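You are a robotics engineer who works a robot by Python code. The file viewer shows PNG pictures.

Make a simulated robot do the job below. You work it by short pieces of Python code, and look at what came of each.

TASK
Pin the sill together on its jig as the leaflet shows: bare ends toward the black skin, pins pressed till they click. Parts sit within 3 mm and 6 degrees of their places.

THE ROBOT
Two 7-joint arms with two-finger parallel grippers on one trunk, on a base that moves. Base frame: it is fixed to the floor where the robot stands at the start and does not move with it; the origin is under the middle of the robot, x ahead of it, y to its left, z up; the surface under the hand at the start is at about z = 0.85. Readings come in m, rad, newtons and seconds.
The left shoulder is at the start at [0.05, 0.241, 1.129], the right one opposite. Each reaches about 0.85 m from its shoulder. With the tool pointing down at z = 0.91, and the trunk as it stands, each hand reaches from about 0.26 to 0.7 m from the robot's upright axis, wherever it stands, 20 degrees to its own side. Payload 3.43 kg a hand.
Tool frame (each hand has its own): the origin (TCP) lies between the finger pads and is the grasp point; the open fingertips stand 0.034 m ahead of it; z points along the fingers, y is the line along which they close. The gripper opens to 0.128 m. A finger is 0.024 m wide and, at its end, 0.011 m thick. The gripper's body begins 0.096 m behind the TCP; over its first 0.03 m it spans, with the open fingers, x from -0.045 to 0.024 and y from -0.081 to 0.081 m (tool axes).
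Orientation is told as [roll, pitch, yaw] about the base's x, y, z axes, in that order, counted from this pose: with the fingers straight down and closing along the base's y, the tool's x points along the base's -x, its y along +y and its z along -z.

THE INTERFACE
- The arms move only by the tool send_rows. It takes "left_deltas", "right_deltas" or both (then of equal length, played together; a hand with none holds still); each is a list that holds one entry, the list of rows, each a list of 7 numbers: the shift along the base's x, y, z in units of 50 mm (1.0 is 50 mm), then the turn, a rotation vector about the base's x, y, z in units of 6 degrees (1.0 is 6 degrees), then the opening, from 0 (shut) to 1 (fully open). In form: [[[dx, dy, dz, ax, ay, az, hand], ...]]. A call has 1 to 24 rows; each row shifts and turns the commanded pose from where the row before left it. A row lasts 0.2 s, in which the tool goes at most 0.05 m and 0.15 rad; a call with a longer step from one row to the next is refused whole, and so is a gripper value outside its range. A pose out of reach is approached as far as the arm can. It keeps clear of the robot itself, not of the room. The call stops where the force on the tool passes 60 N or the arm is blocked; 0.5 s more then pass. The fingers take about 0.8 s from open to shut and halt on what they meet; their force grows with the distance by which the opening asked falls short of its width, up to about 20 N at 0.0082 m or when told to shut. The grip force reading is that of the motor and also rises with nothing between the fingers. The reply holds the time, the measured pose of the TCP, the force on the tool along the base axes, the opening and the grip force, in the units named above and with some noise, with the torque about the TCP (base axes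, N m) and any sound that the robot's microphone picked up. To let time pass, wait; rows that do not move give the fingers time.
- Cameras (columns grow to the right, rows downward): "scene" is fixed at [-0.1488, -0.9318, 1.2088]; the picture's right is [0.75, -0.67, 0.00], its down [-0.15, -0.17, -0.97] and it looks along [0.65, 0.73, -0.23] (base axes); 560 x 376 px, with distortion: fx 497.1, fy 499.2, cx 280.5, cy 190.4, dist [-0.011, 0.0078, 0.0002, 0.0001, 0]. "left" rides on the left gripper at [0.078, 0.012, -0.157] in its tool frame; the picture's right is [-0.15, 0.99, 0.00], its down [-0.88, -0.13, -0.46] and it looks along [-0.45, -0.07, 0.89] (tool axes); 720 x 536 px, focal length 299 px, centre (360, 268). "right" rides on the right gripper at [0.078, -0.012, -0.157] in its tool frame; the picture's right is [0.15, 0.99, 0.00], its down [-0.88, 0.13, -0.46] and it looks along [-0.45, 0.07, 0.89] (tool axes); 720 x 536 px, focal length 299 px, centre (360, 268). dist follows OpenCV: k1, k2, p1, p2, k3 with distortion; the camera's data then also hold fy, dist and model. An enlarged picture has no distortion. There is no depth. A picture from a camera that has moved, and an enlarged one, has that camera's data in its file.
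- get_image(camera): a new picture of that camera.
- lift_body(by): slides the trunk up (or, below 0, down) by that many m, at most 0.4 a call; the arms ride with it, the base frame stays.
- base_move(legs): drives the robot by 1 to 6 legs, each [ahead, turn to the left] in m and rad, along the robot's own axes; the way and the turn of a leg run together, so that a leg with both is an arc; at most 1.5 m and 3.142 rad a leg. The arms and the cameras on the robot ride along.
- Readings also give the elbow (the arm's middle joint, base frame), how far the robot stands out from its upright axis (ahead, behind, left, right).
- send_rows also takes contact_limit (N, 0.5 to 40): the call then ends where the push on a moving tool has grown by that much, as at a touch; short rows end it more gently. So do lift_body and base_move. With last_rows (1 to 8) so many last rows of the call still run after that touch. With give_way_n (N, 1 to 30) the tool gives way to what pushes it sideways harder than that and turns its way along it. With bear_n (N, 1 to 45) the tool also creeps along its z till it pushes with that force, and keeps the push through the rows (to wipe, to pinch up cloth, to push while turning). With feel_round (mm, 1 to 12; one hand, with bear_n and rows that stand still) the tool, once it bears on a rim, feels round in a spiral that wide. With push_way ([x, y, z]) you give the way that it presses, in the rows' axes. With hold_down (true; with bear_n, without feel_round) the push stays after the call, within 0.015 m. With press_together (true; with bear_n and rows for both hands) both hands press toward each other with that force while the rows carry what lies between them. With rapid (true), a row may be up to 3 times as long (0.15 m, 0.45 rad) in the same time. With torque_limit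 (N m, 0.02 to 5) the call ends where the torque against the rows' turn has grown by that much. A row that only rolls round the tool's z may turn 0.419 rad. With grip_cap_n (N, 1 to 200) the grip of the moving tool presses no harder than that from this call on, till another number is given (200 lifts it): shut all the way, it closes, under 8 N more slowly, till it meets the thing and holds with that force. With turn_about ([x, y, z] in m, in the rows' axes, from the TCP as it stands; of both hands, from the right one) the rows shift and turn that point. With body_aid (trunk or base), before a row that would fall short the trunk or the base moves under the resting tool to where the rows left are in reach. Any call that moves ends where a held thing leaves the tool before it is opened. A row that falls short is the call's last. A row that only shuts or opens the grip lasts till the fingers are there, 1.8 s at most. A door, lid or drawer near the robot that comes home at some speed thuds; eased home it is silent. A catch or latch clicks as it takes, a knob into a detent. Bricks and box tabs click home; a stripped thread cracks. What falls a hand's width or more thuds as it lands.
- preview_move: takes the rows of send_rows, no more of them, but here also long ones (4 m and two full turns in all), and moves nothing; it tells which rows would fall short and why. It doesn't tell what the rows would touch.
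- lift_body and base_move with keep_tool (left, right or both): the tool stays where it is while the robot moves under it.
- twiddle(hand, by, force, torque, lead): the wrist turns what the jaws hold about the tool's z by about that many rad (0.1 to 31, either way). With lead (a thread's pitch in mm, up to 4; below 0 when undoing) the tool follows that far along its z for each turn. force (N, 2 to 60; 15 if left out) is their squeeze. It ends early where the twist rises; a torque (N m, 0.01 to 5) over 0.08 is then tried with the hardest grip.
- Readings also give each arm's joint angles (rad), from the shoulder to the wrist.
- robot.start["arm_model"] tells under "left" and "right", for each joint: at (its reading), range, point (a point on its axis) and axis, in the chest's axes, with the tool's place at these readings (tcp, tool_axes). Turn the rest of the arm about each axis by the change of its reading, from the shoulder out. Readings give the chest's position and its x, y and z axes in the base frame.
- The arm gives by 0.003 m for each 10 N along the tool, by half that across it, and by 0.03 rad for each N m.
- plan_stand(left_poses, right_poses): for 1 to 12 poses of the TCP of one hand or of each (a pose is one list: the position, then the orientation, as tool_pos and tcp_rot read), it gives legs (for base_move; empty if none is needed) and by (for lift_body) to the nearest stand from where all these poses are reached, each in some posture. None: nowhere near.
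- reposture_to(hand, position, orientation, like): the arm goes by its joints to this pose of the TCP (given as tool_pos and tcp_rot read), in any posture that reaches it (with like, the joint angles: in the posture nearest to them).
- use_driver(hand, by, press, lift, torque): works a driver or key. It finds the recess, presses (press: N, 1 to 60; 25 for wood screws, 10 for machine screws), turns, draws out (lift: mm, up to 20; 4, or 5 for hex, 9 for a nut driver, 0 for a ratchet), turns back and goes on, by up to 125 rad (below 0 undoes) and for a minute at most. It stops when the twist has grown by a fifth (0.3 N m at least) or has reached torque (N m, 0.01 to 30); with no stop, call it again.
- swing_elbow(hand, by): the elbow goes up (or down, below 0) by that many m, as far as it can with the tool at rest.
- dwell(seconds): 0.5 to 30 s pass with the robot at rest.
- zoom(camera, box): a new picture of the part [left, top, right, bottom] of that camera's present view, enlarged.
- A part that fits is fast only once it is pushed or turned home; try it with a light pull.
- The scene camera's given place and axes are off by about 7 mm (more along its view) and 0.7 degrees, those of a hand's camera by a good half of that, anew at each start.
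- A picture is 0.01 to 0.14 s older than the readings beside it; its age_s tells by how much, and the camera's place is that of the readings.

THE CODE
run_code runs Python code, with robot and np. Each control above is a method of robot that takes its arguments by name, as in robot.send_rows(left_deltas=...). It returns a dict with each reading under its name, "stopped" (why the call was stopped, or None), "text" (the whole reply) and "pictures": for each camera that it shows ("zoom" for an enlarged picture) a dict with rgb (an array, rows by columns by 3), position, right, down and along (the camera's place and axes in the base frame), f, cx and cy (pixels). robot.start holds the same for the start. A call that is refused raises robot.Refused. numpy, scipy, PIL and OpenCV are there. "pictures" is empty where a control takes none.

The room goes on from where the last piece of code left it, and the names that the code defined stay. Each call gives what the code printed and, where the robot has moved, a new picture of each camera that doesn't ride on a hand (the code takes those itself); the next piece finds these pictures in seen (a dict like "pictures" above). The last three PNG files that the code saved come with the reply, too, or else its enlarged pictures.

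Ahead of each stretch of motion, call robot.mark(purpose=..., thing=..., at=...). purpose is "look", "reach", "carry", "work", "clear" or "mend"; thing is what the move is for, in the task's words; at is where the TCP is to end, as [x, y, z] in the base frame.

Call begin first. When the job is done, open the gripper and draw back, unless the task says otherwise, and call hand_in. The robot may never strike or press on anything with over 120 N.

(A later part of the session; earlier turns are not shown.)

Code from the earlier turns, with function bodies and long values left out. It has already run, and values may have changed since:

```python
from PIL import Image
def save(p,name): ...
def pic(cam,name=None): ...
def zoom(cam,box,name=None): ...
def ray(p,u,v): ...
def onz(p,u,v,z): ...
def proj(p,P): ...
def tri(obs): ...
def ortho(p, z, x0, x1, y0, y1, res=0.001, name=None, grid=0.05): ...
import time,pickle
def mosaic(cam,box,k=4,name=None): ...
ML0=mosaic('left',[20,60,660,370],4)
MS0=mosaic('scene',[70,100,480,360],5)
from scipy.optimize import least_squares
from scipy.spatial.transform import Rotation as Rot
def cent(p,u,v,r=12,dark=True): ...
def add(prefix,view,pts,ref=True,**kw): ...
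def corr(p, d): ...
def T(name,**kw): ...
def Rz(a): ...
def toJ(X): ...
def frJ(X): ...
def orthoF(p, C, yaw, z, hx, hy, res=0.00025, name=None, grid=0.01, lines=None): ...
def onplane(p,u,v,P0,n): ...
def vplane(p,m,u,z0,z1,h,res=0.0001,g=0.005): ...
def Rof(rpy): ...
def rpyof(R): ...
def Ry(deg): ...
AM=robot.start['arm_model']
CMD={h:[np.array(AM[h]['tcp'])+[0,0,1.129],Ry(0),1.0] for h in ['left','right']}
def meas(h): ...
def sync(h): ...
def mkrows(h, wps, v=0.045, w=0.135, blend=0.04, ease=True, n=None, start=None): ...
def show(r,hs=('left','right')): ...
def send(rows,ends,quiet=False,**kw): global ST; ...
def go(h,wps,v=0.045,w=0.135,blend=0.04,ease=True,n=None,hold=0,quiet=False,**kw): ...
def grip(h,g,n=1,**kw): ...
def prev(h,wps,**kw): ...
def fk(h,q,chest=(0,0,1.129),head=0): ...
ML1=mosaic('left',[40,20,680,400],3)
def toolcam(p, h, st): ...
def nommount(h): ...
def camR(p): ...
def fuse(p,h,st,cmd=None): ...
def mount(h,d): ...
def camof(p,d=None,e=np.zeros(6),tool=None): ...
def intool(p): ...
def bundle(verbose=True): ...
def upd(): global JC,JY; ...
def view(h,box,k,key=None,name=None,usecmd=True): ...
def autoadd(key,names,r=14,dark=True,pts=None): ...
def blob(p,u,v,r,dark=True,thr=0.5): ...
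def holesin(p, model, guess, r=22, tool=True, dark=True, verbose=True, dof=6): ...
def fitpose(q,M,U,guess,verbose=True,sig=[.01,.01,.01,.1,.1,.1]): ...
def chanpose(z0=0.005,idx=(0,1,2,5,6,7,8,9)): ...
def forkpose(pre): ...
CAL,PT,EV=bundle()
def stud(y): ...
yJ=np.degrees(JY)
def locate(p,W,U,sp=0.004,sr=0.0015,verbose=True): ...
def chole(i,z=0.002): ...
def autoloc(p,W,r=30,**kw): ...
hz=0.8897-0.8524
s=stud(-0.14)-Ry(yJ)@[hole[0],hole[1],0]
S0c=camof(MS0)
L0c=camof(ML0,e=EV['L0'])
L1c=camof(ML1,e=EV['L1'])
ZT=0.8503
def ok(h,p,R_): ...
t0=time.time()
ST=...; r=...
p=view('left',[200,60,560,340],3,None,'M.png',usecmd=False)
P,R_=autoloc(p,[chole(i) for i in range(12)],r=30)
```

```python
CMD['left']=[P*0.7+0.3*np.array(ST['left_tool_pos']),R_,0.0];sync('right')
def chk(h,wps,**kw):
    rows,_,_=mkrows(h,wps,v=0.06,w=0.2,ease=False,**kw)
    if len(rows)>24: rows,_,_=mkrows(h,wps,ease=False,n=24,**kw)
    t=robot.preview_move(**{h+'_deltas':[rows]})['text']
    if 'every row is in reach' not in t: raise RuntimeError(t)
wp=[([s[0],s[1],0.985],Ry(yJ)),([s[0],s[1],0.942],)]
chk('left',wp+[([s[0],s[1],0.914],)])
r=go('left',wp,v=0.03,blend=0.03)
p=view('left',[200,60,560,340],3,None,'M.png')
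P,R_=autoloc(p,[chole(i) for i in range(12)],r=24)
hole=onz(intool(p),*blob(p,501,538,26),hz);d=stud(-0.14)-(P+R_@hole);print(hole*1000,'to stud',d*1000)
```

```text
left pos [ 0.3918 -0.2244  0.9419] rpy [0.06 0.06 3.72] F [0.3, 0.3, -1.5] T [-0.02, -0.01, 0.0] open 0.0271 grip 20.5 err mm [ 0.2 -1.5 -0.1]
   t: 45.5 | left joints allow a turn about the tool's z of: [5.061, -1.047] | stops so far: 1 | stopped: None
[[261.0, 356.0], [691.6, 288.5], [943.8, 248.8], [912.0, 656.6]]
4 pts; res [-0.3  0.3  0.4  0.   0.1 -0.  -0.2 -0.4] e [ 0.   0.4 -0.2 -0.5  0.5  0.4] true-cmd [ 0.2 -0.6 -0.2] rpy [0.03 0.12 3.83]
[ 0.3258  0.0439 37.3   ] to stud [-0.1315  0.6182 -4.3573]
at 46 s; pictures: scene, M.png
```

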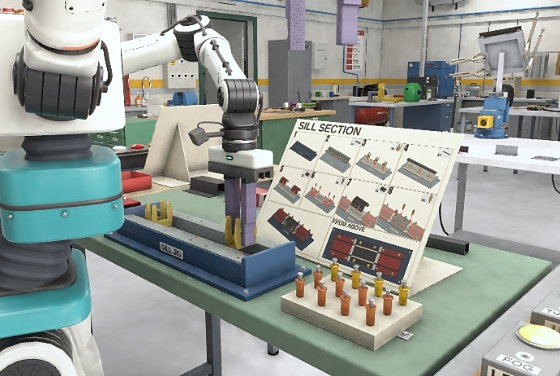

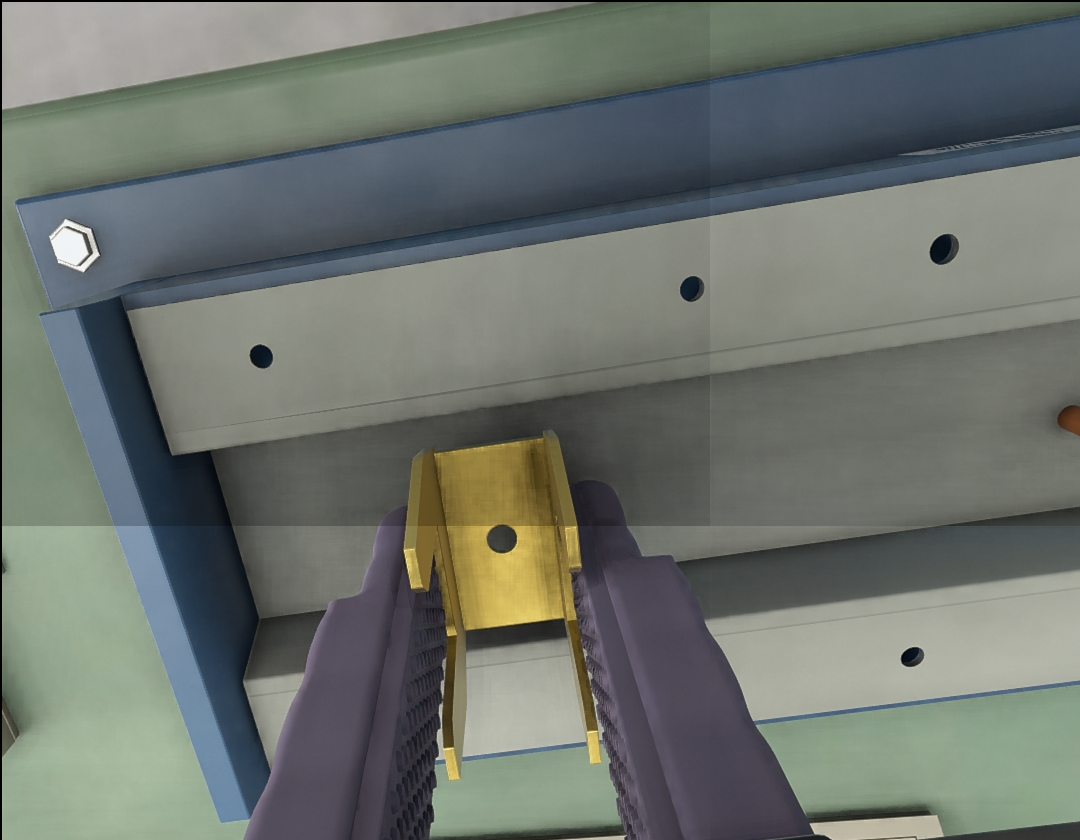

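```python
c=CMD['left'][0]+[d[0],d[1],0]
zt=c[2]+(0.8788-(P+R_@hole)[2]);print(zt)
r=go('left',[([c[0],c[1],0.932],),([c[0],c[1],zt-0.001],)],v=0.005,contact_limit=4)
z=zoom('left',[330,205,420,272],'z1.png');zs=zoom('scene',[170,70,350,190],'z2.png')
```

```text
0.9162732025048788
left pos [ 0.39   -0.2224  0.9166] rpy [0.06 0.06 3.72] F [-0.7, 1.5, 3.3] T [-0.02, -0.03, 0.0] open 0.0271 grip 20.0 err mm [-1.4 -0.1  1.3]
   t: 47.2 | left joints allow a turn about the tool's z of: [5.061, -1.047] | stops so far: 1 | stopped: None
at 47 s; pictures: scene, z1.png, z2.png
```

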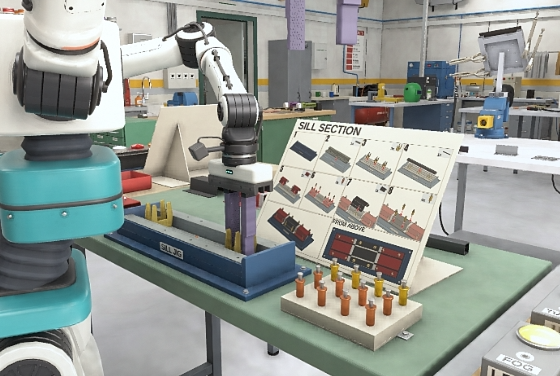

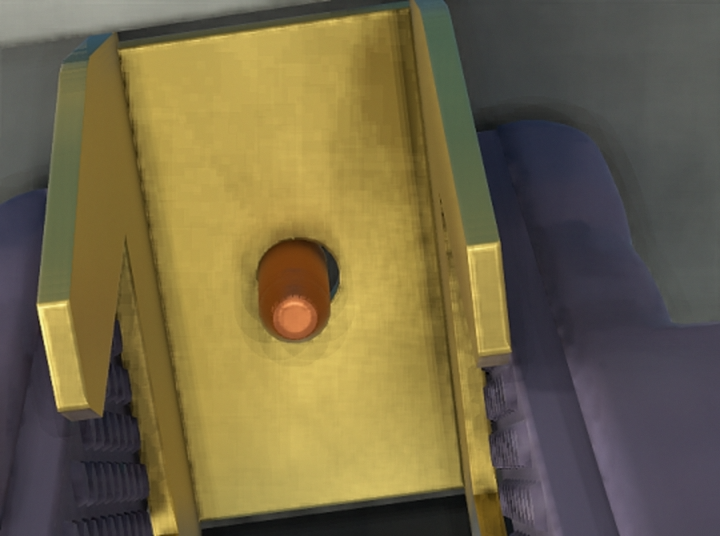

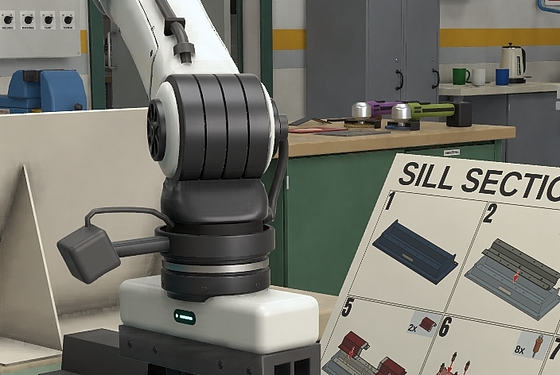

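```python
c=CMD['left'][0]
robot.mark(purpose='clear',thing='second yellow fork',at=[c[0],c[1],1.0])
r=grip('left',0.33,quiet=True)
F3=np.array([0.7442,0.0269]);y3=-71.0
wp=[([c[0],c[1],1.0],),([0.47,0.03,1.01],Ry(-40)),([F3[0],F3[1],1.0],Ry(y3)),([F3[0],F3[1],0.96],)]
chk('left',wp+[([F3[0],F3[1],0.889],)],blend=0.05)
robot.mark(purpose='reach',thing='third yellow fork',at=[F3[0],F3[1],0.889])
r=go('left',wp,blend=0.05)
print(ST['left_joint angles'],ST['left_elbow'])
ML8=view('left',[100,20,620,380],3,'L8','M.png')
```

```text
left pos [0.7437 0.0256 0.9612] rpy [  0.11   0.11 -71.22] F [0.1, 0.1, 0.1] T [-0.03, -0.01, 0.02] open 0.0423 grip 0.1 err mm [-0.5 -1.3  1.2]
   t: 51.9 | left joints allow a turn about the tool's z of: [2.618, -3.491] | stops so far: 1 | stopped: None
[1.707, 0.492, -1.901, 1.052, 1.806, -1.405, -0.403] [0.5288, 0.2334, 1.2412]
at 52 s; pictures: scene, M.png
```

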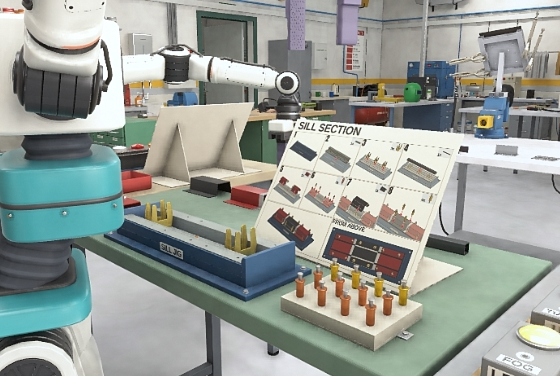

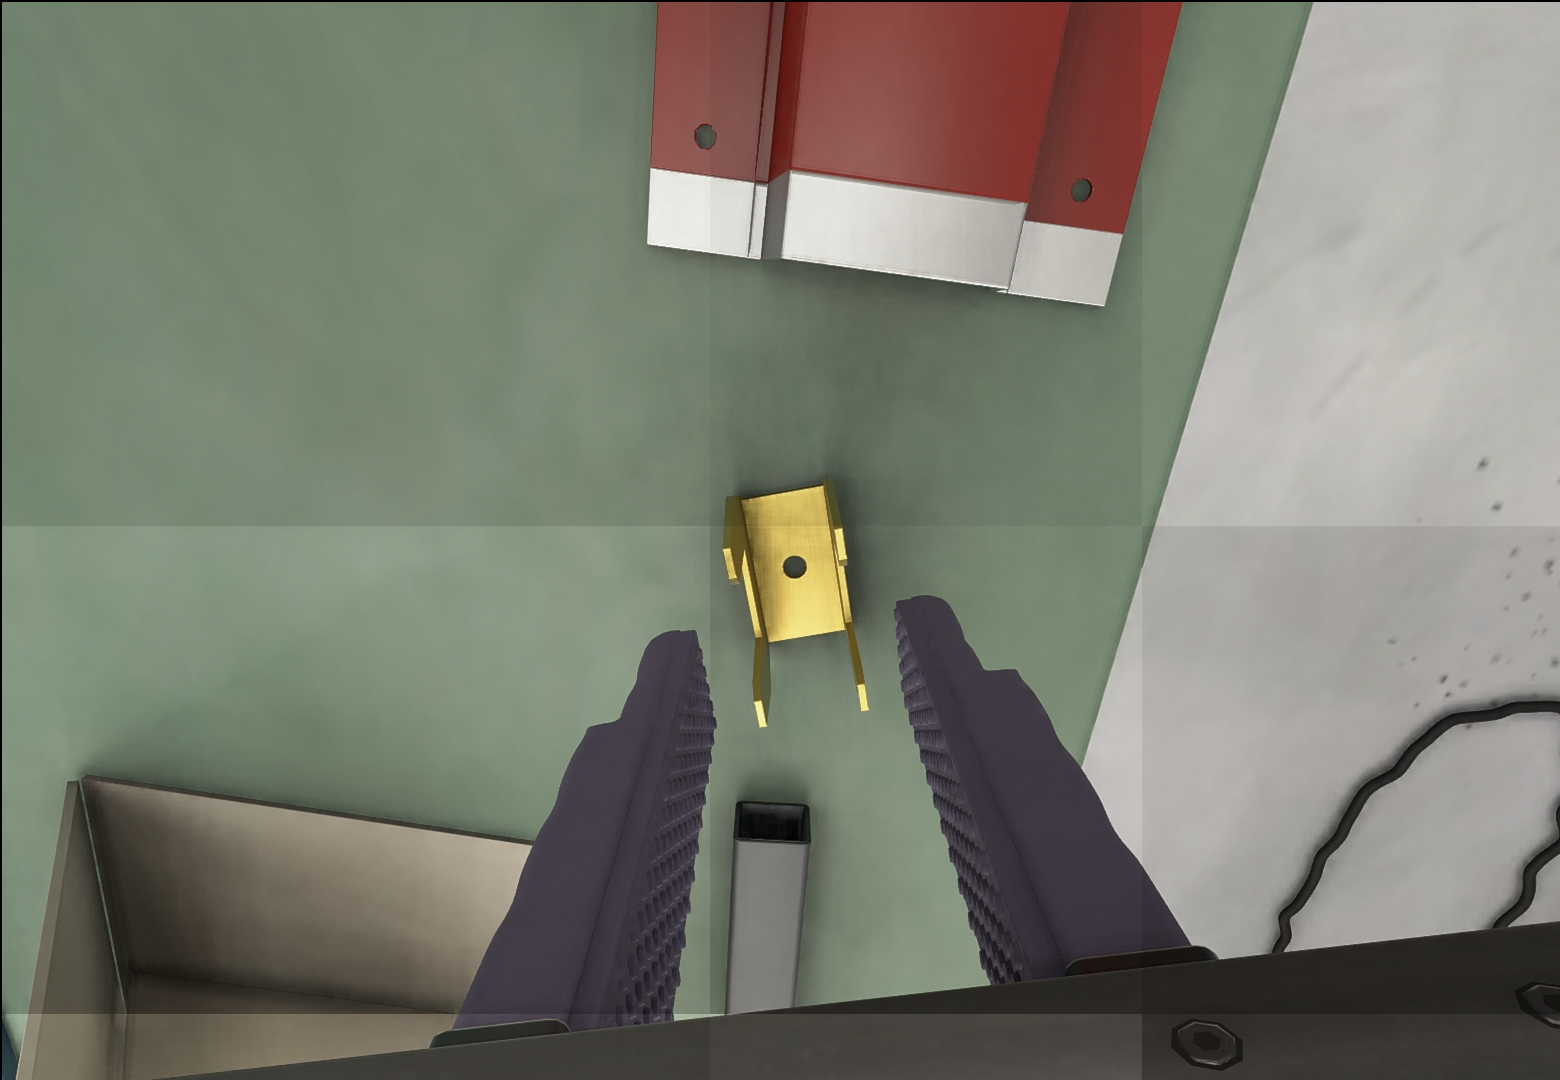

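```python
q=camof(ML8)
h3=onz(q,794.5,566.5,0.8524);tp=[onz(q,*uv,0.9094) for uv in[(841,545),(731,564),(863,697),(761,713)]]
a=tp[2]+tp[3]-tp[0]-tp[1];y3=np.degrees(np.arctan2(a[1],a[0]));print('fork',h3,np.mean(tp,0),y3)
print('tube bottom',onz(q,736,801,ZT),onz(q,809,805,ZT),'top',onz(q,734,840,ZT+.025),onz(q,810,844,ZT+.025),onz(q,725,1013,ZT+.025),onz(q,795,1005,ZT+.025))
print('gusset foot',onz(q,133,971,ZT+.003),onz(q,465,1012,ZT+.003),'stand edge',onz(q,85,780,ZT+.003),onz(q,532,845,ZT+.003))
print('red2 holes',onz(q,705,136.5,0.8524),onz(q,1081.5,190,0.8524),PT['r2h0'],PT['r2h1'])
zt_=zoom('left',[335,278,380,311.5],'z1.png')
F3=(h3+np.mean(tp,0))/2
assert np.linalg.norm(F3[:2]-CMD['left'][0][:2])<0.004
r=go('left',[([F3[0],F3[1],0.94],Ry(y3)),([F3[0],F3[1],0.8892],)],v=0.025)
r=grip('left',0.0)
p=view('left',[300,140,440,290],5,None,'M.png')
hz=(0.5*ST['left_tool_pos'][2]+0.5*0.8892)-0.8524
c0=blob(p,338,496,45);hole=onz(intool(p),*c0,hz);print(c0,hole*1000)
```

```text
fork [0.7435 0.0276 0.8524] [0.7436 0.0275 0.9094] -69.7320800373528
tube bottom [ 0.7393 -0.0567  0.8503] [ 0.7641 -0.0538  0.8503] top [ 0.7396 -0.0561  0.8753] [ 0.7635 -0.0533  0.8753] [ 0.7479 -0.1283  0.8753] [ 0.7715 -0.1202  0.8753]
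gusset foot [ 0.5292 -0.1681  0.8533] [ 0.6516 -0.1666  0.8533] stand edge [ 0.5251 -0.0857  0.8533] [ 0.6726 -0.085   0.8533]
red2 holes [0.702  0.1284 0.8524] [0.7958 0.1344 0.8524] [0.6969 0.2178 0.8525] [0.7025 0.1283 0.8527]
left pos [0.7437 0.0255 0.889 ] rpy [  0.     0.11 -69.84] F [-0.2, 0.4, 0.2] T [0.0, 0.02, -0.02] open 0.0423 grip 0.0 err mm [ 0.1 -2.  -0.2]
   t: 53.1 | left joints allow a turn about the tool's z of: [2.618, -3.491] | stops so far: 1 | stopped: None
left pos [0.7431 0.0277 0.8901] rpy [  0.17   0.06 -69.96] F [-0.1, -0.1, -0.3] T [-0.02, 0.01, 0.0] open 0.0275 grip 20.1 err mm [-0.5  0.2  0.9]
   t: 54.1 | left_mean force: [0.09, -0.06, 0.21] | right_mean force: [-0.12, 0.0, -0.31] | left joints allow a turn about the tool's z of: [2.618, -3.491] | stops so far: 1 | stopped: None
(np.float64(335.4092999489014), np.float64(494.0275932549821)) [ 0.8088  0.0248 37.25  ]
at 54 s; pictures: scene, z1.png, M.png
```

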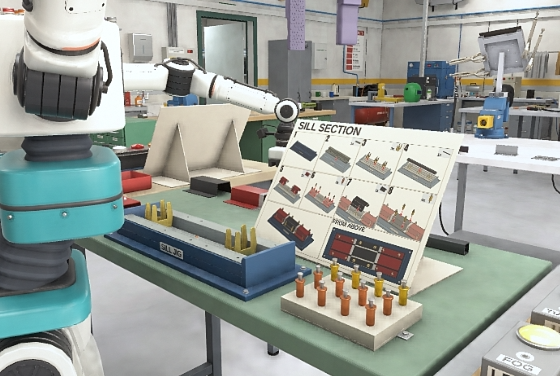

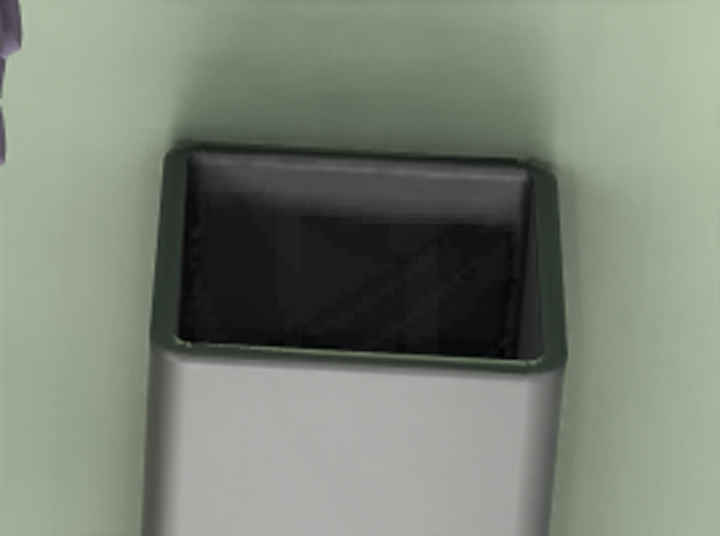

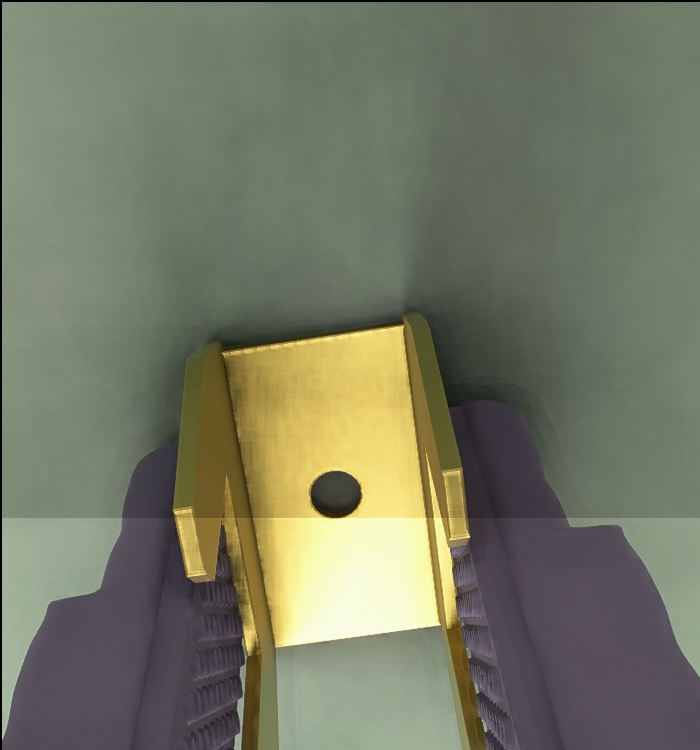

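```python
s=stud(0)-Ry(yJ)@[hole[0],hole[1],0]
c=CMD['left'][0]
wp=[([c[0],c[1]+0.005,0.995],),([0.53,0.04,1.0],Ry(-45)),([s[0],s[1],1.0],Ry(yJ)),([s[0],s[1],0.942],)]
chk('left',wp+[([s[0],s[1],0.914],)],blend=0.04)
robot.mark(purpose='carry',thing='third yellow fork',at=[s[0],s[1],0.916])
r=go('left',wp,blend=0.04)
p=view('left',[160,60,600,340],3,None,'M.png')
P,R_=autoloc(p,[chole(i) for i in range(12)],r=24)
hole=onz(intool(p),*blob(p,621,537,26),hz);d=stud(0)-(P+R_@hole);print(hole*1000,'to stud',d*1000)
```

```text
left pos [ 0.3827 -0.0843  0.9427] rpy [-0.06  0.11  3.84] F [0.5, 0.5, 0.1] T [0.02, -0.01, -0.01] open 0.0275 grip 20.2 err mm [ 0.1 -1.2  0.7]
   t: 58.0 | left joints allow a turn about the tool's z of: [5.236, -1.396] | stops so far: 1 | stopped: None
[[155.5, 386.0], [383.4, 350.5], [814.7, 282.8], [1067.3, 243.3], [289.1, 746.7], [1034.5, 652.5]]
6 pts; res [-0.2  0.1 -0.1 -0.   0.2  0.1  0.1  0.   0.2  0.  -0.2 -0.2] e [ 0.5 -0.4 -0.1 -0.3  0.4  0.2] true-cmd [ 0.8 -1.2  0.2] rpy [-0.08  0.14  3.88]
[ 0.8674 -0.0245 37.25  ] to stud [-0.62    1.3197 -4.8091]
at 58 s; pictures: scene, M.png
```

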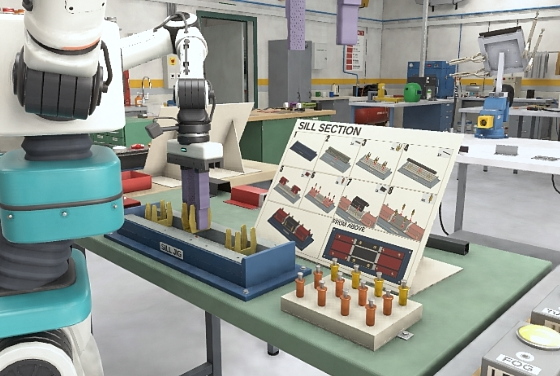

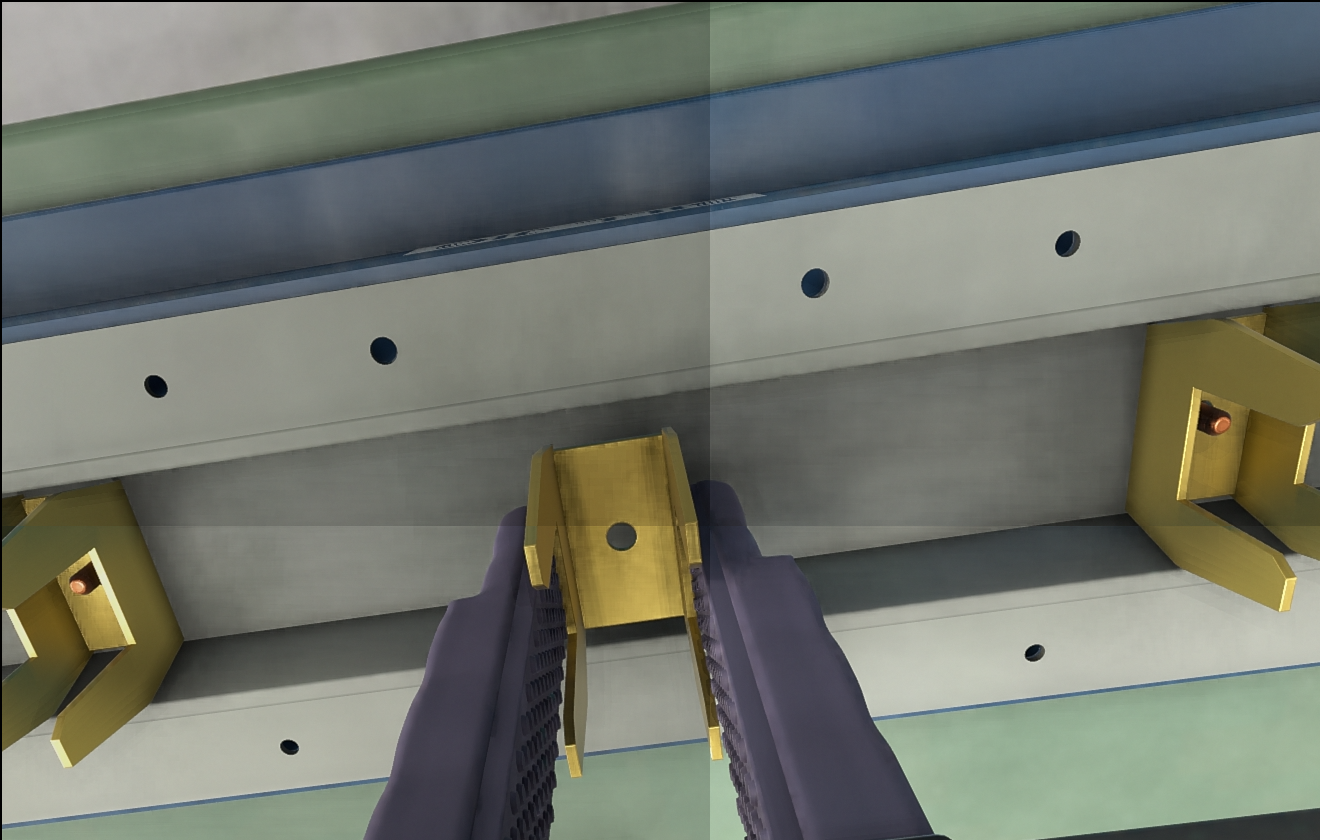

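```python
c=CMD['left'][0]+[d[0]*0.7,d[1]*0.6,0]
zt=c[2]+(0.8790-(P+R_@hole)[2]);print(zt)
r=go('left',[([c[0],c[1],0.932],),([c[0],c[1],zt-0.001],)],v=0.005,contact_limit=4)
z=zoom('left',[330,205,420,272],'z1.png')
```

```text
0.9160214679527663
left pos [ 0.3827 -0.0828  0.9174] rpy [0.06 0.11 3.72] F [-0.3, 0.1, 0.4] T [-0.01, 0.04, -0.02] open 0.0275 grip 20.3 err mm [ 0.6 -0.5  2.4]
   t: 59.6 | left joints allow a turn about the tool's z of: [5.236, -0.698] | stops so far: 1 | stopped: None
at 60 s; pictures: scene, z1.png
```

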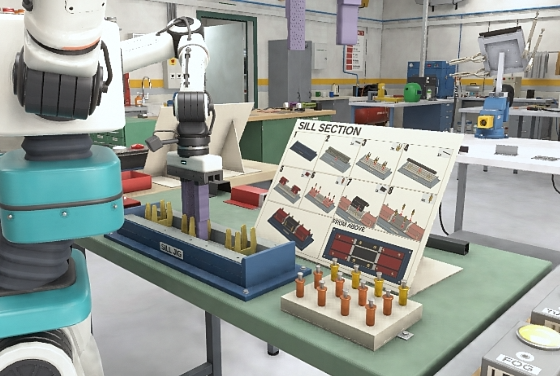

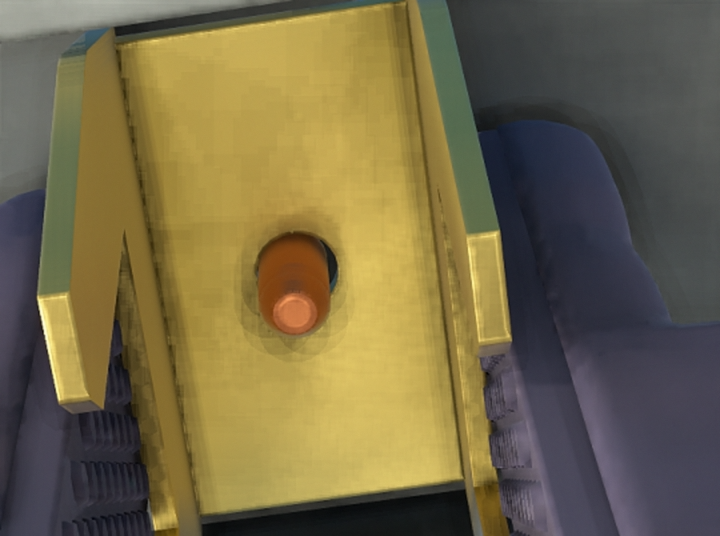

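```python
TE=np.array([0.7516,-0.055,ZT]);TY=np.radians(6.6);TL=0.414
def Rx_(a):return Rot.from_rotvec([np.radians(a),0,0]).as_matrix()
def Ry_(a):return Rot.from_rotvec([0,np.radians(a),0]).as_matrix()
def tubegrasp(th,ph,off=0.033,hc=0.003):
    R_=Rz(TY)@Ry_(-ph)@Rx_(-th)@Ry(-90)
    corner=TE+Rz(TY)@[0,-TL/2+off,hc+0.022*np.sin(np.radians(ph))]
    return corner-R_@[0.012,0,0.034],R_
def chestpose():
    return np.array(ST['chest position']),np.arctan2(ST['chest axes'][0][1],ST['chest axes'][0][0])
def ik(h,P,R_,q0,chest=None,head=None,w=0.002):
    if chest is None:chest,head=chestpose()
    lo,hi=np.array(AM[h]['range']).T
    def f(q):
        pts,Rt=fk(h,q,chest,head)
        return np.r_[(pts[-1]-P)*10,Rot.from_matrix(Rt@R_.T).as_rotvec(),w*(q-q0)]
    s=least_squares(f,np.clip(q0,lo+.031,hi-.031),bounds=(lo+.03,hi-.03));return s.x,np.linalg.norm(s.fun[:6])
# leaflet stand as points
g=np.linspace(0,1,62)
OB=[np.array([[0.523+0.153*a+dx,y,0.853+0.264*a] for a in g for y in np.arange(-0.508,-0.084,0.0047) for dx in(0,0.006)])]
for y in(-0.167,-0.173,-0.42):OB.append(np.array([[(0.523+0.153*a*0.75)*(1-b)+0.715*b,y,(0.853+0.264*a*0.75)*(1-b)+0.853*b] for a in g[::2] for b in g]))
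from scipy.spatial import cKDTree
KD=cKDTree(np.vstack(OB))
def boxpts(x0,x1,y0,y1,z0,z1,d=0.008):
    return np.array([[x,y,z] for x in np.linspace(x0,x1,int((x1-x0)/d)+2) for y in np.linspace(y0,y1,int((y1-y0)/d)+2) for z in np.linspace(z0,z1,int((z1-z0)/d)+2)])
HAND=np.vstack([boxpts(-.024,.024,-.081,.081,-.14,-.096),boxpts(-.048,-.024,-.03,.03,-.14,-.096),boxpts(-.04,.04,-.04,.04,-.2,-.14),boxpts(-.012,.012,-.045,.045,-.096,.034),boxpts(.065,.105,-.03,.03,-.19,-.145)])
def clear(h,q,chest=None,head=None):
    if chest is None:chest,head=chestpose()
    pts,Rt=fk(h,q,chest,head)
    dh=KD.query(HAND@Rt.T+pts[-1])[0].min()
    seg=lambda a,b:KD.query(a+np.linspace(0,1,30)[:,None]*(b-a))[0].min()
    return round(dh,3),round(seg(pts[3],pts[5])-0.045,3),round(seg(pts[1],pts[3])-0.055,3),round(KD.query(pts[5])[0]-0.06,3)
q8=np.array([1.707,0.492,-1.901,1.052,1.806,-1.405,-0.403])
for th,ph in[(45,0),(50,0),(55,0),(50,4),(55,4),(55,8),(60,4)]:
    P,R_=tubegrasp(th,ph);q,e=ik('left',P,R_,q8);print(th,ph,P,np.round(q,2),round(e,4),clear('left',q),ok('left',P,R_),fk('left',q,*chestpose())[0][3])
Image.new('RGB',(8,8)).save('n.png')
```

```text
45 0 [ 0.7698 -0.2124  0.8858] [ 1.29  0.14 -1.48  0.52  2.08 -0.85 -1.09] 0.0 (np.float64(0.012), np.float64(0.04), np.float64(0.2), 0.039) False [0.515  0.1271 1.1216]
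50 0 [ 0.7695 -0.2096  0.8843] [ 1.23  0.19 -1.41  0.58  2.12 -0.81 -1.16] 0.0 (np.float64(0.013), np.float64(0.057), np.float64(0.211), 0.053) False [0.5144 0.1441 1.108 ]
55 0 [ 0.7692 -0.207   0.8826] [ 1.18  0.22 -1.33  0.6   2.16 -0.79 -1.26] 0.0 (np.float64(0.017), np.float64(0.073), np.float64(0.219), 0.067) False [0.5109 0.1553 1.0936]
50 4 [ 0.7673 -0.2099  0.8858] [ 1.23  0.25 -1.44  0.72  2.04 -0.72 -1.1 ] 0.0 (np.float64(0.006), np.float64(0.052), np.float64(0.225), 0.042) False [0.5167 0.162  1.1069]
55 4 [ 0.7672 -0.2073  0.8841] [ 1.16  0.27 -1.34  0.72  2.1  -0.7  -1.23] 0.0 (np.float64(0.014), np.float64(0.069), np.float64(0.232), 0.058) False [0.5117 0.1713 1.0909]
55 8 [ 0.7651 -0.2075  0.8854] [ 1.16  0.31 -1.36  0.82  2.03 -0.62 -1.19] 0.0 (np.float64(0.014), np.float64(0.062), np.float64(0.243), 0.049) False [0.512  0.1837 1.0895]
60 4 [ 0.767  -0.2048  0.8822] [ 1.1   0.28 -1.24  0.71  2.16 -0.71 -1.37] 0.0 (np.float64(0.015), np.float64(0.084), np.float64(0.235), 0.073) False [0.5051 0.1756 1.0749]
at 60 s; pictures: scene, n.png
```

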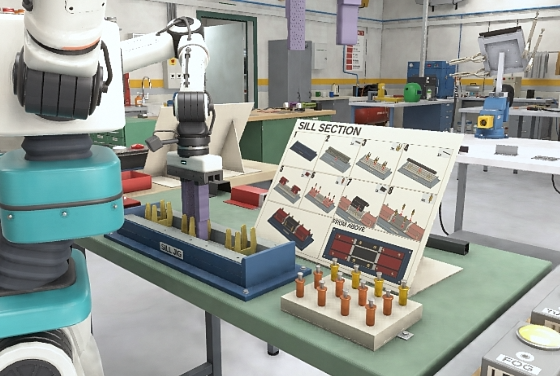

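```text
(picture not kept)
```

```python
PG,RG=tubegrasp(55,0);zt_=RG[:,2]
c=CMD['left'][0]
Rmid=Rz(np.radians(3))@Rx_(-25)@Ry(-50)
A0=PG-0.19*zt_;A1=PG-0.06*zt_
wp=[([c[0],c[1],1.0],),([0.55,0.02,1.02],Rmid,0.40),(A0,RG),(A1,),(PG,)]
print(A0,A1,PG)
def pv(h,wps,**kw):
    rows,_,_=mkrows(h,wps,ease=False,n=24,**kw);t=robot.preview_move(**{h+'_deltas':[rows]})['text'];print(t);return t
pv('left',wp)
print(robot.plan_stand(left_poses=[[*PG,*rpyof(RG)]])['text'])
def sim(h,wps,q=None,extra=None,**kw):
    rows,_,path=mkrows(h,wps,**kw);q=np.array(ST[h+'_joint angles']) if q is None else q
    for P,R_ in path:
        q,e=ik(h,P,R_,q);print(np.round(P,3),np.round(q,2),round(e,3),[float(x) for x in clear(h,q)],extra(P,R_) if extra else '')
    return q
qg=sim('left',wp)
Image.new('RGB',(8,8)).save('n.png')
```

```text
[ 0.7513 -0.0524  0.9916] [ 0.7635 -0.1582  0.917 ] [ 0.7692 -0.207   0.8826]
every row is in reach
legs: [[0.0, -1.571], [0.15, 0.0], [0.0, 1.047]]
by: -0.1
[ 0.382 -0.082  0.935] [ 1.94  0.2  -2.01  2.16  1.7  -1.08  2.23] 0.0 [0.135, 0.232, 0.29, 0.221] 
[ 0.383 -0.082  0.974] [ 2.01  0.24 -1.93  2.17  1.81 -1.14  2.18] 0.0 [0.152, 0.25, 0.313, 0.24] 
[ 0.394 -0.075  0.999] [ 2.05  0.32 -1.89  2.19  1.85 -1.18  2.08] 0.0 [0.157, 0.259, 0.336, 0.246] 
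[ 0.415 -0.062  1.004] [ 2.05  0.43 -1.9   2.23  1.79 -1.17  1.92] 0.0 [0.142, 0.252, 0.36, 0.237] 
[ 0.438 -0.048  1.007] [ 2.05  0.56 -1.92  2.27  1.74 -1.15  1.73] 0.0 [0.126, 0.242, 0.385, 0.227] 
[ 0.461 -0.034  1.009] [ 2.04  0.69 -1.93  2.28  1.7  -1.13  1.51] 0.0 [0.112, 0.233, 0.411, 0.218] 
[ 0.484 -0.02   1.012] [ 2.03  0.81 -1.94  2.28  1.69 -1.1   1.27] 0.0 [0.101, 0.226, 0.434, 0.211] 
[ 0.507 -0.006  1.015] [ 2.01  0.93 -1.94  2.25  1.7  -1.08  1.01] 0.0 [0.093, 0.222, 0.45, 0.207] 
[0.529 0.007 1.018] [ 1.98  1.03 -1.93  2.2   1.75 -1.06  0.73] 0.0 [0.089, 0.222, 0.458, 0.207] 
[0.555 0.014 1.018] [ 1.94  1.08 -1.92  2.11  1.81 -1.03  0.46] 0.0 [0.081, 0.219, 0.46, 0.204] 
[0.586 0.007 1.015] [ 1.88  1.08 -1.9   2.04  1.81 -0.95  0.27] 0.0 [0.06, 0.211, 0.459, 0.196] 
[ 0.618 -0.005  1.01 ] [ 1.81  1.06 -1.88  1.93  1.84 -0.86  0.06] 0.0 [0.037, 0.199, 0.455, 0.184] 
[ 0.651 -0.016  1.006] [ 1.72  1.03 -1.83  1.81  1.91 -0.78 -0.18] 0.0 [0.023, 0.189, 0.449, 0.174] 
[ 0.683 -0.028  1.001] [ 1.62  0.99 -1.75  1.67  2.02 -0.74 -0.45] 0.0 [0.035, 0.183, 0.439, 0.168] 
[ 0.716 -0.04   0.997] [ 1.5   0.93 -1.65  1.5   2.15 -0.74 -0.75] 0.0 [0.055, 0.181, 0.423, 0.166] 
[ 0.743 -0.056  0.988] [ 1.38  0.84 -1.53  1.32  2.26 -0.77 -1.03] 0.0 [0.075, 0.179, 0.399, 0.164] 
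[ 0.755 -0.085  0.968] [ 1.34  0.73 -1.52  1.2   2.27 -0.76 -1.08] 0.0 [0.057, 0.154, 0.366, 0.139] 
[ 0.759 -0.122  0.943] [ 1.3   0.6  -1.52  1.08  2.27 -0.73 -1.11] 0.0 [0.031, 0.124, 0.328, 0.109] 
[ 0.764 -0.158  0.917] [ 1.27  0.47 -1.51  0.93  2.27 -0.71 -1.16] 0.0 [0.02, 0.1, 0.286, 0.085] 
[ 0.767 -0.191  0.894] [ 1.23  0.32 -1.48  0.74  2.29 -0.73 -1.24] 0.0 [0.021, 0.084, 0.244, 0.071] 
[ 0.769 -0.207  0.883] [ 1.21  0.23 -1.46  0.6   2.31 -0.76 -1.3 ] 0.0 [0.017, 0.073, 0.22, 0.067]
at 60 s; pictures: scene, n.png
```

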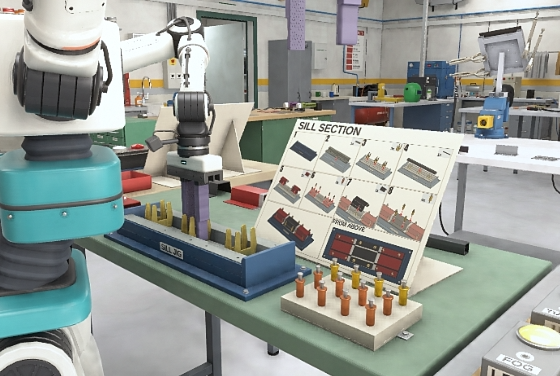

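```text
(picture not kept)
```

```python
A0=PG-0.215*zt_;A1=PG-0.065*zt_
wp=[([c[0],c[1],1.0],),([0.55,0.045,1.02],Rmid,0.40),(A0,RG),(A1,)]
chk('left',wp+[(PG,)])
robot.mark(purpose='clear',thing='third yellow fork',at=[c[0],c[1],1.0])
r=grip('left',0.33,quiet=True)
robot.mark(purpose='reach',thing='black tube',at=list(PG))
r=go('left',wp)
print(ST['left_joint angles'],ST['left_elbow'],clear('left',ST['left_joint angles']))
ML9=view('left',[100,0,620,380],3,None,'M.png')
```

```text
left pos [ 0.7633 -0.1544  0.9191] rpy [ -0.17 -55.12 -83.37] F [-0.2, 1.0, -0.7] T [0.0, -0.04, 0.04] open 0.0512 grip 0.0 err mm [ 0.2 -0.3 -0.8]
   t: 64.9 | left joints allow a turn about the tool's z of: [1.92, -4.363] | stops so far: 1 | stopped: None
[1.286, 0.476, -1.548, 0.932, 2.33, -0.71, -1.187] [0.5216, 0.2303, 1.1287] (np.float64(0.021), np.float64(0.104), np.float64(0.289), 0.089)
at 65 s; pictures: scene, M.png
```

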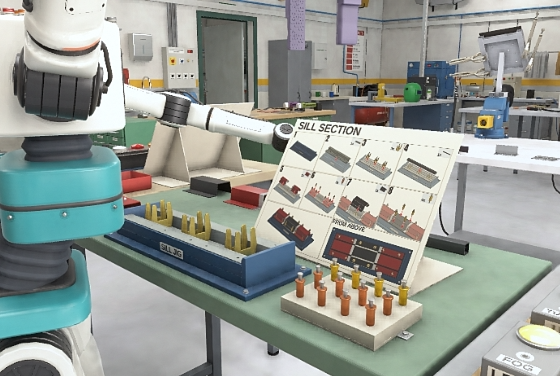

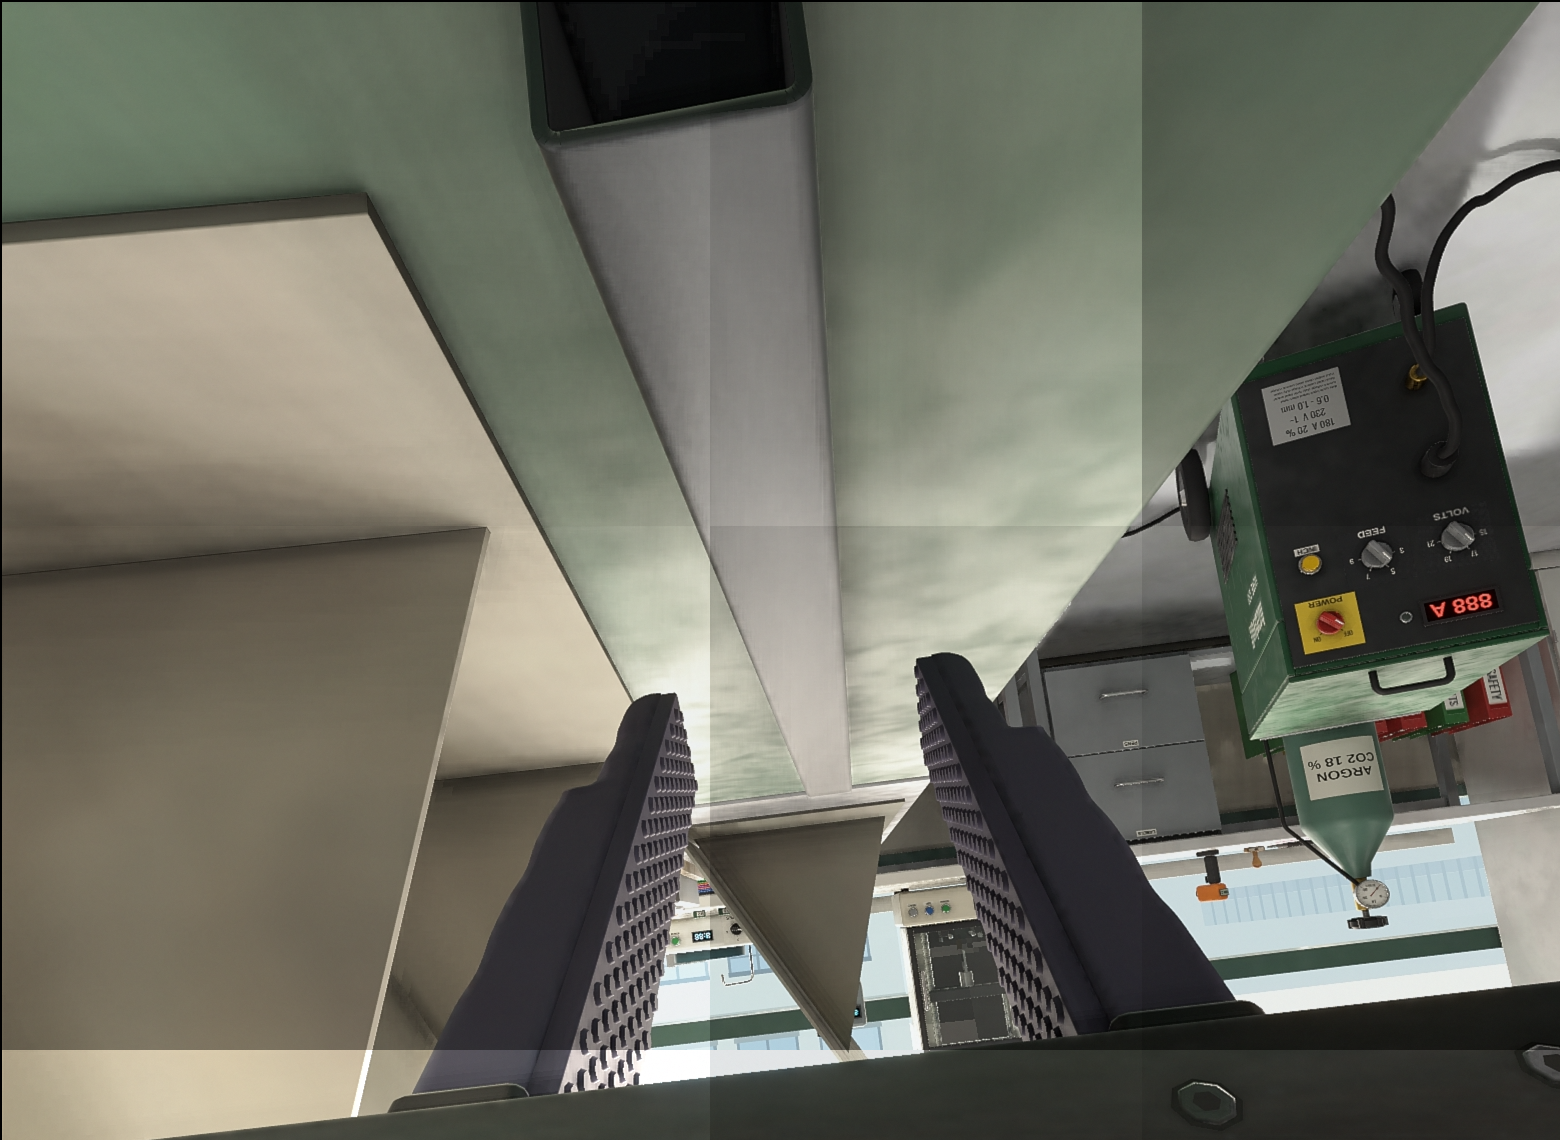

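```python
q=camof(ML9);zT=ZT+.025
a=onz(q,535,148,zT);b=onz(q,812,98,zT);print('left end top',a,b,np.linalg.norm(a-b))
print('mid',onz(q,705,535,zT-.0005),onz(q,838,535,zT-.0005))
print('gusset',onz(q,487,527,ZT+.003),onplane(q,357,1110,[0,-0.167,0],[0,1,0]))
zs=zoom('scene',[445,228,485,255],'z1.png');zl=zoom('left',[355,250,395,280],'z2.png')
print({k:zs[k] for k in['f','cx','cy']},{k:zl[k] for k in['f','cx','cy']})
```

```text
left end top [ 0.7392 -0.0549  0.8753] [ 0.7633 -0.0522  0.8753] 0.024224035921056625
mid [ 0.7498 -0.1349  0.8748] [ 0.7739 -0.1404  0.8748]
gusset [ 0.7041 -0.1668  0.8533] [ 0.6707 -0.167   0.969 ]
{'f': 6917.7, 'cx': -2290.6, 'cy': -521.4} {'f': 4786.4, 'cx': 120.0, 'cy': 316.0}
at 65 s; pictures: z1.png, z2.png
```

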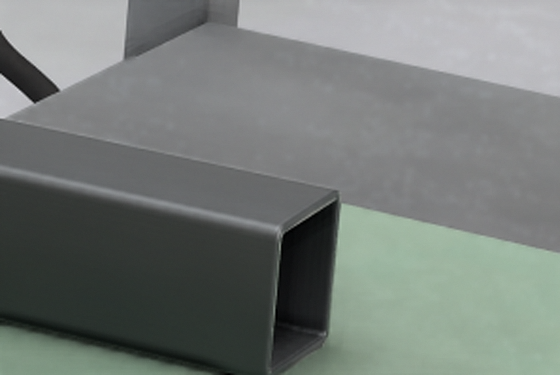

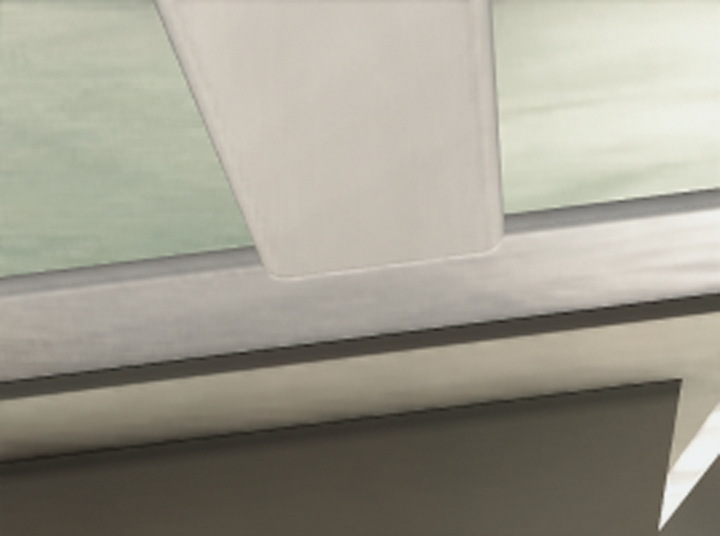

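```python
zs['cam']='scene';fuse(zl,'left',ST,CMD['left'][0])
e1=tri([(camof(zs),279,228),(camof(zl),269,282)]);e2=tri([(camof(zs),340,190),(camof(zl),505,254)]);print(e1,e2)
ER=(e1[0]+e2[0])/2;EL=(np.array([0.7513,-0.0535,zT])+np.array([0.7516,-0.0548,zT]))/2
dv=EL-ER;print(np.linalg.norm(dv),np.degrees(np.arctan2(-dv[0],dv[1])))
Image.new('RGB',(8,8)).save('n.png')
```

```text
(array([ 0.7879, -0.4674,  0.8751]), [array([ 1.9, -4.9]), array([-3.7, -6.7])]) (array([ 0.8118, -0.4647,  0.8751]), [array([ 2.3, -6.3]), array([-4.7, -8.8])])
0.4147535808084088 6.70520372348468
at 65 s; pictures: n.png
```

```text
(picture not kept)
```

```python
TE=np.array([0.7514,-0.0542,ZT]);TY=np.radians(6.7);TL=0.415
PG,RG=tubegrasp(55,0,off=0.033,hc=0.003);zt_=RG[:,2]
r=go('left',[(PG-0.012*zt_,RG)],v=0.02)
if not r['stopped'] and np.linalg.norm(r['left_ft_force'])<3:
    r=go('left',[(PG,RG)],v=0.005,contact_limit=5)
    if not r['stopped']:r=grip('left',0.0)
p=pic('left','a.png');print(ST['left_joint angles'],ST['chest position'])
```

```text
left pos [ 0.7682 -0.1985  0.8896] rpy [ -0.17 -55.12 -83.37] F [0.1, 0.7, -0.6] T [-0.01, -0.03, 0.0] open 0.0512 grip 0.1 err mm [ 0.  -1.6  0.1]
   t: 65.9 | left joints allow a turn about the tool's z of: [1.745, -4.363] | stops so far: 1 | stopped: None
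left pos [ 0.7694 -0.2071  0.8827] rpy [ -0.06 -55.12 -83.48] F [0.4, 0.2, 0.0] T [0.02, 0.01, 0.02] open 0.0512 grip 0.1 err mm [ 0.1 -0.4  0.1]
   t: 67.0 | left joints allow a turn about the tool's z of: [1.745, -4.363] | stops so far: 1 | stopped: None
left pos [ 0.7693 -0.2075  0.8827] rpy [ -0.17 -55.12 -83.02] F [-0.6, -0.2, -0.3] T [0.02, 0.05, -0.05] open 0.0245 grip 19.8 err mm [-0.  -0.8  0.1]
   t: 68.2 | left_mean force: [-0.02, 0.25, 0.04] | right_mean force: [0.01, -0.11, -0.07] | left joints allow a turn about the tool's z of: [1.745, -4.363] | stops so far: 1 | stopped: None
[1.239, 0.232, -1.532, 0.606, 2.388, -0.74, -1.311] [0.1007, -0.0157, 1.2055]
at 68 s; pictures: scene, a.png
```

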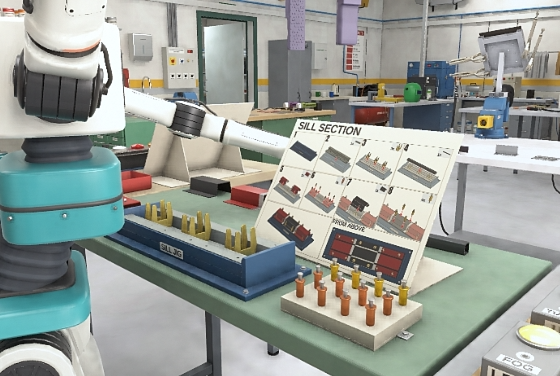

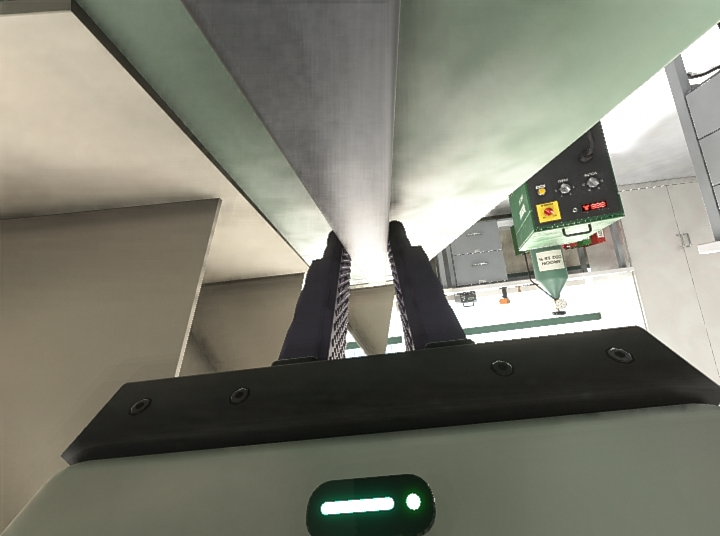

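```python
TEND=[RG.T@(TE+Rz(TY)@[0,y,0.0125]-PG) for y in(0,-TL)];print(TEND)
za=zoom('left',[340,255,400,300],'z1.png')
robot.mark(purpose='carry',thing='black tube',at=[0.379,-0.03,0.93])
r=go('left',[(PG+[0,0.005,0.04],)],v=0.015)
zb=zoom('left',[340,255,400,300],'z2.png');zs=zoom('scene',[430,205,500,252],'z3.png')
```

```text
[array([ 0.1043, -0.    , -0.1144]), array([-0.1337, -0.    ,  0.2256])]
left pos [ 0.7704 -0.2004  0.9225] rpy [ -0.29 -54.6  -82.85] F [-0.2, -0.3, -4.4] T [0.22, 0.01, 0.02] open 0.0245 grip 19.1 err mm [ 1.1  1.3 -0.1]
   t: 69.5 | left joints allow a turn about the tool's z of: [1.92, -4.363] | stops so far: 1 | stopped: None
at 69 s; pictures: scene, z1.png, z2.png, z3.png
```

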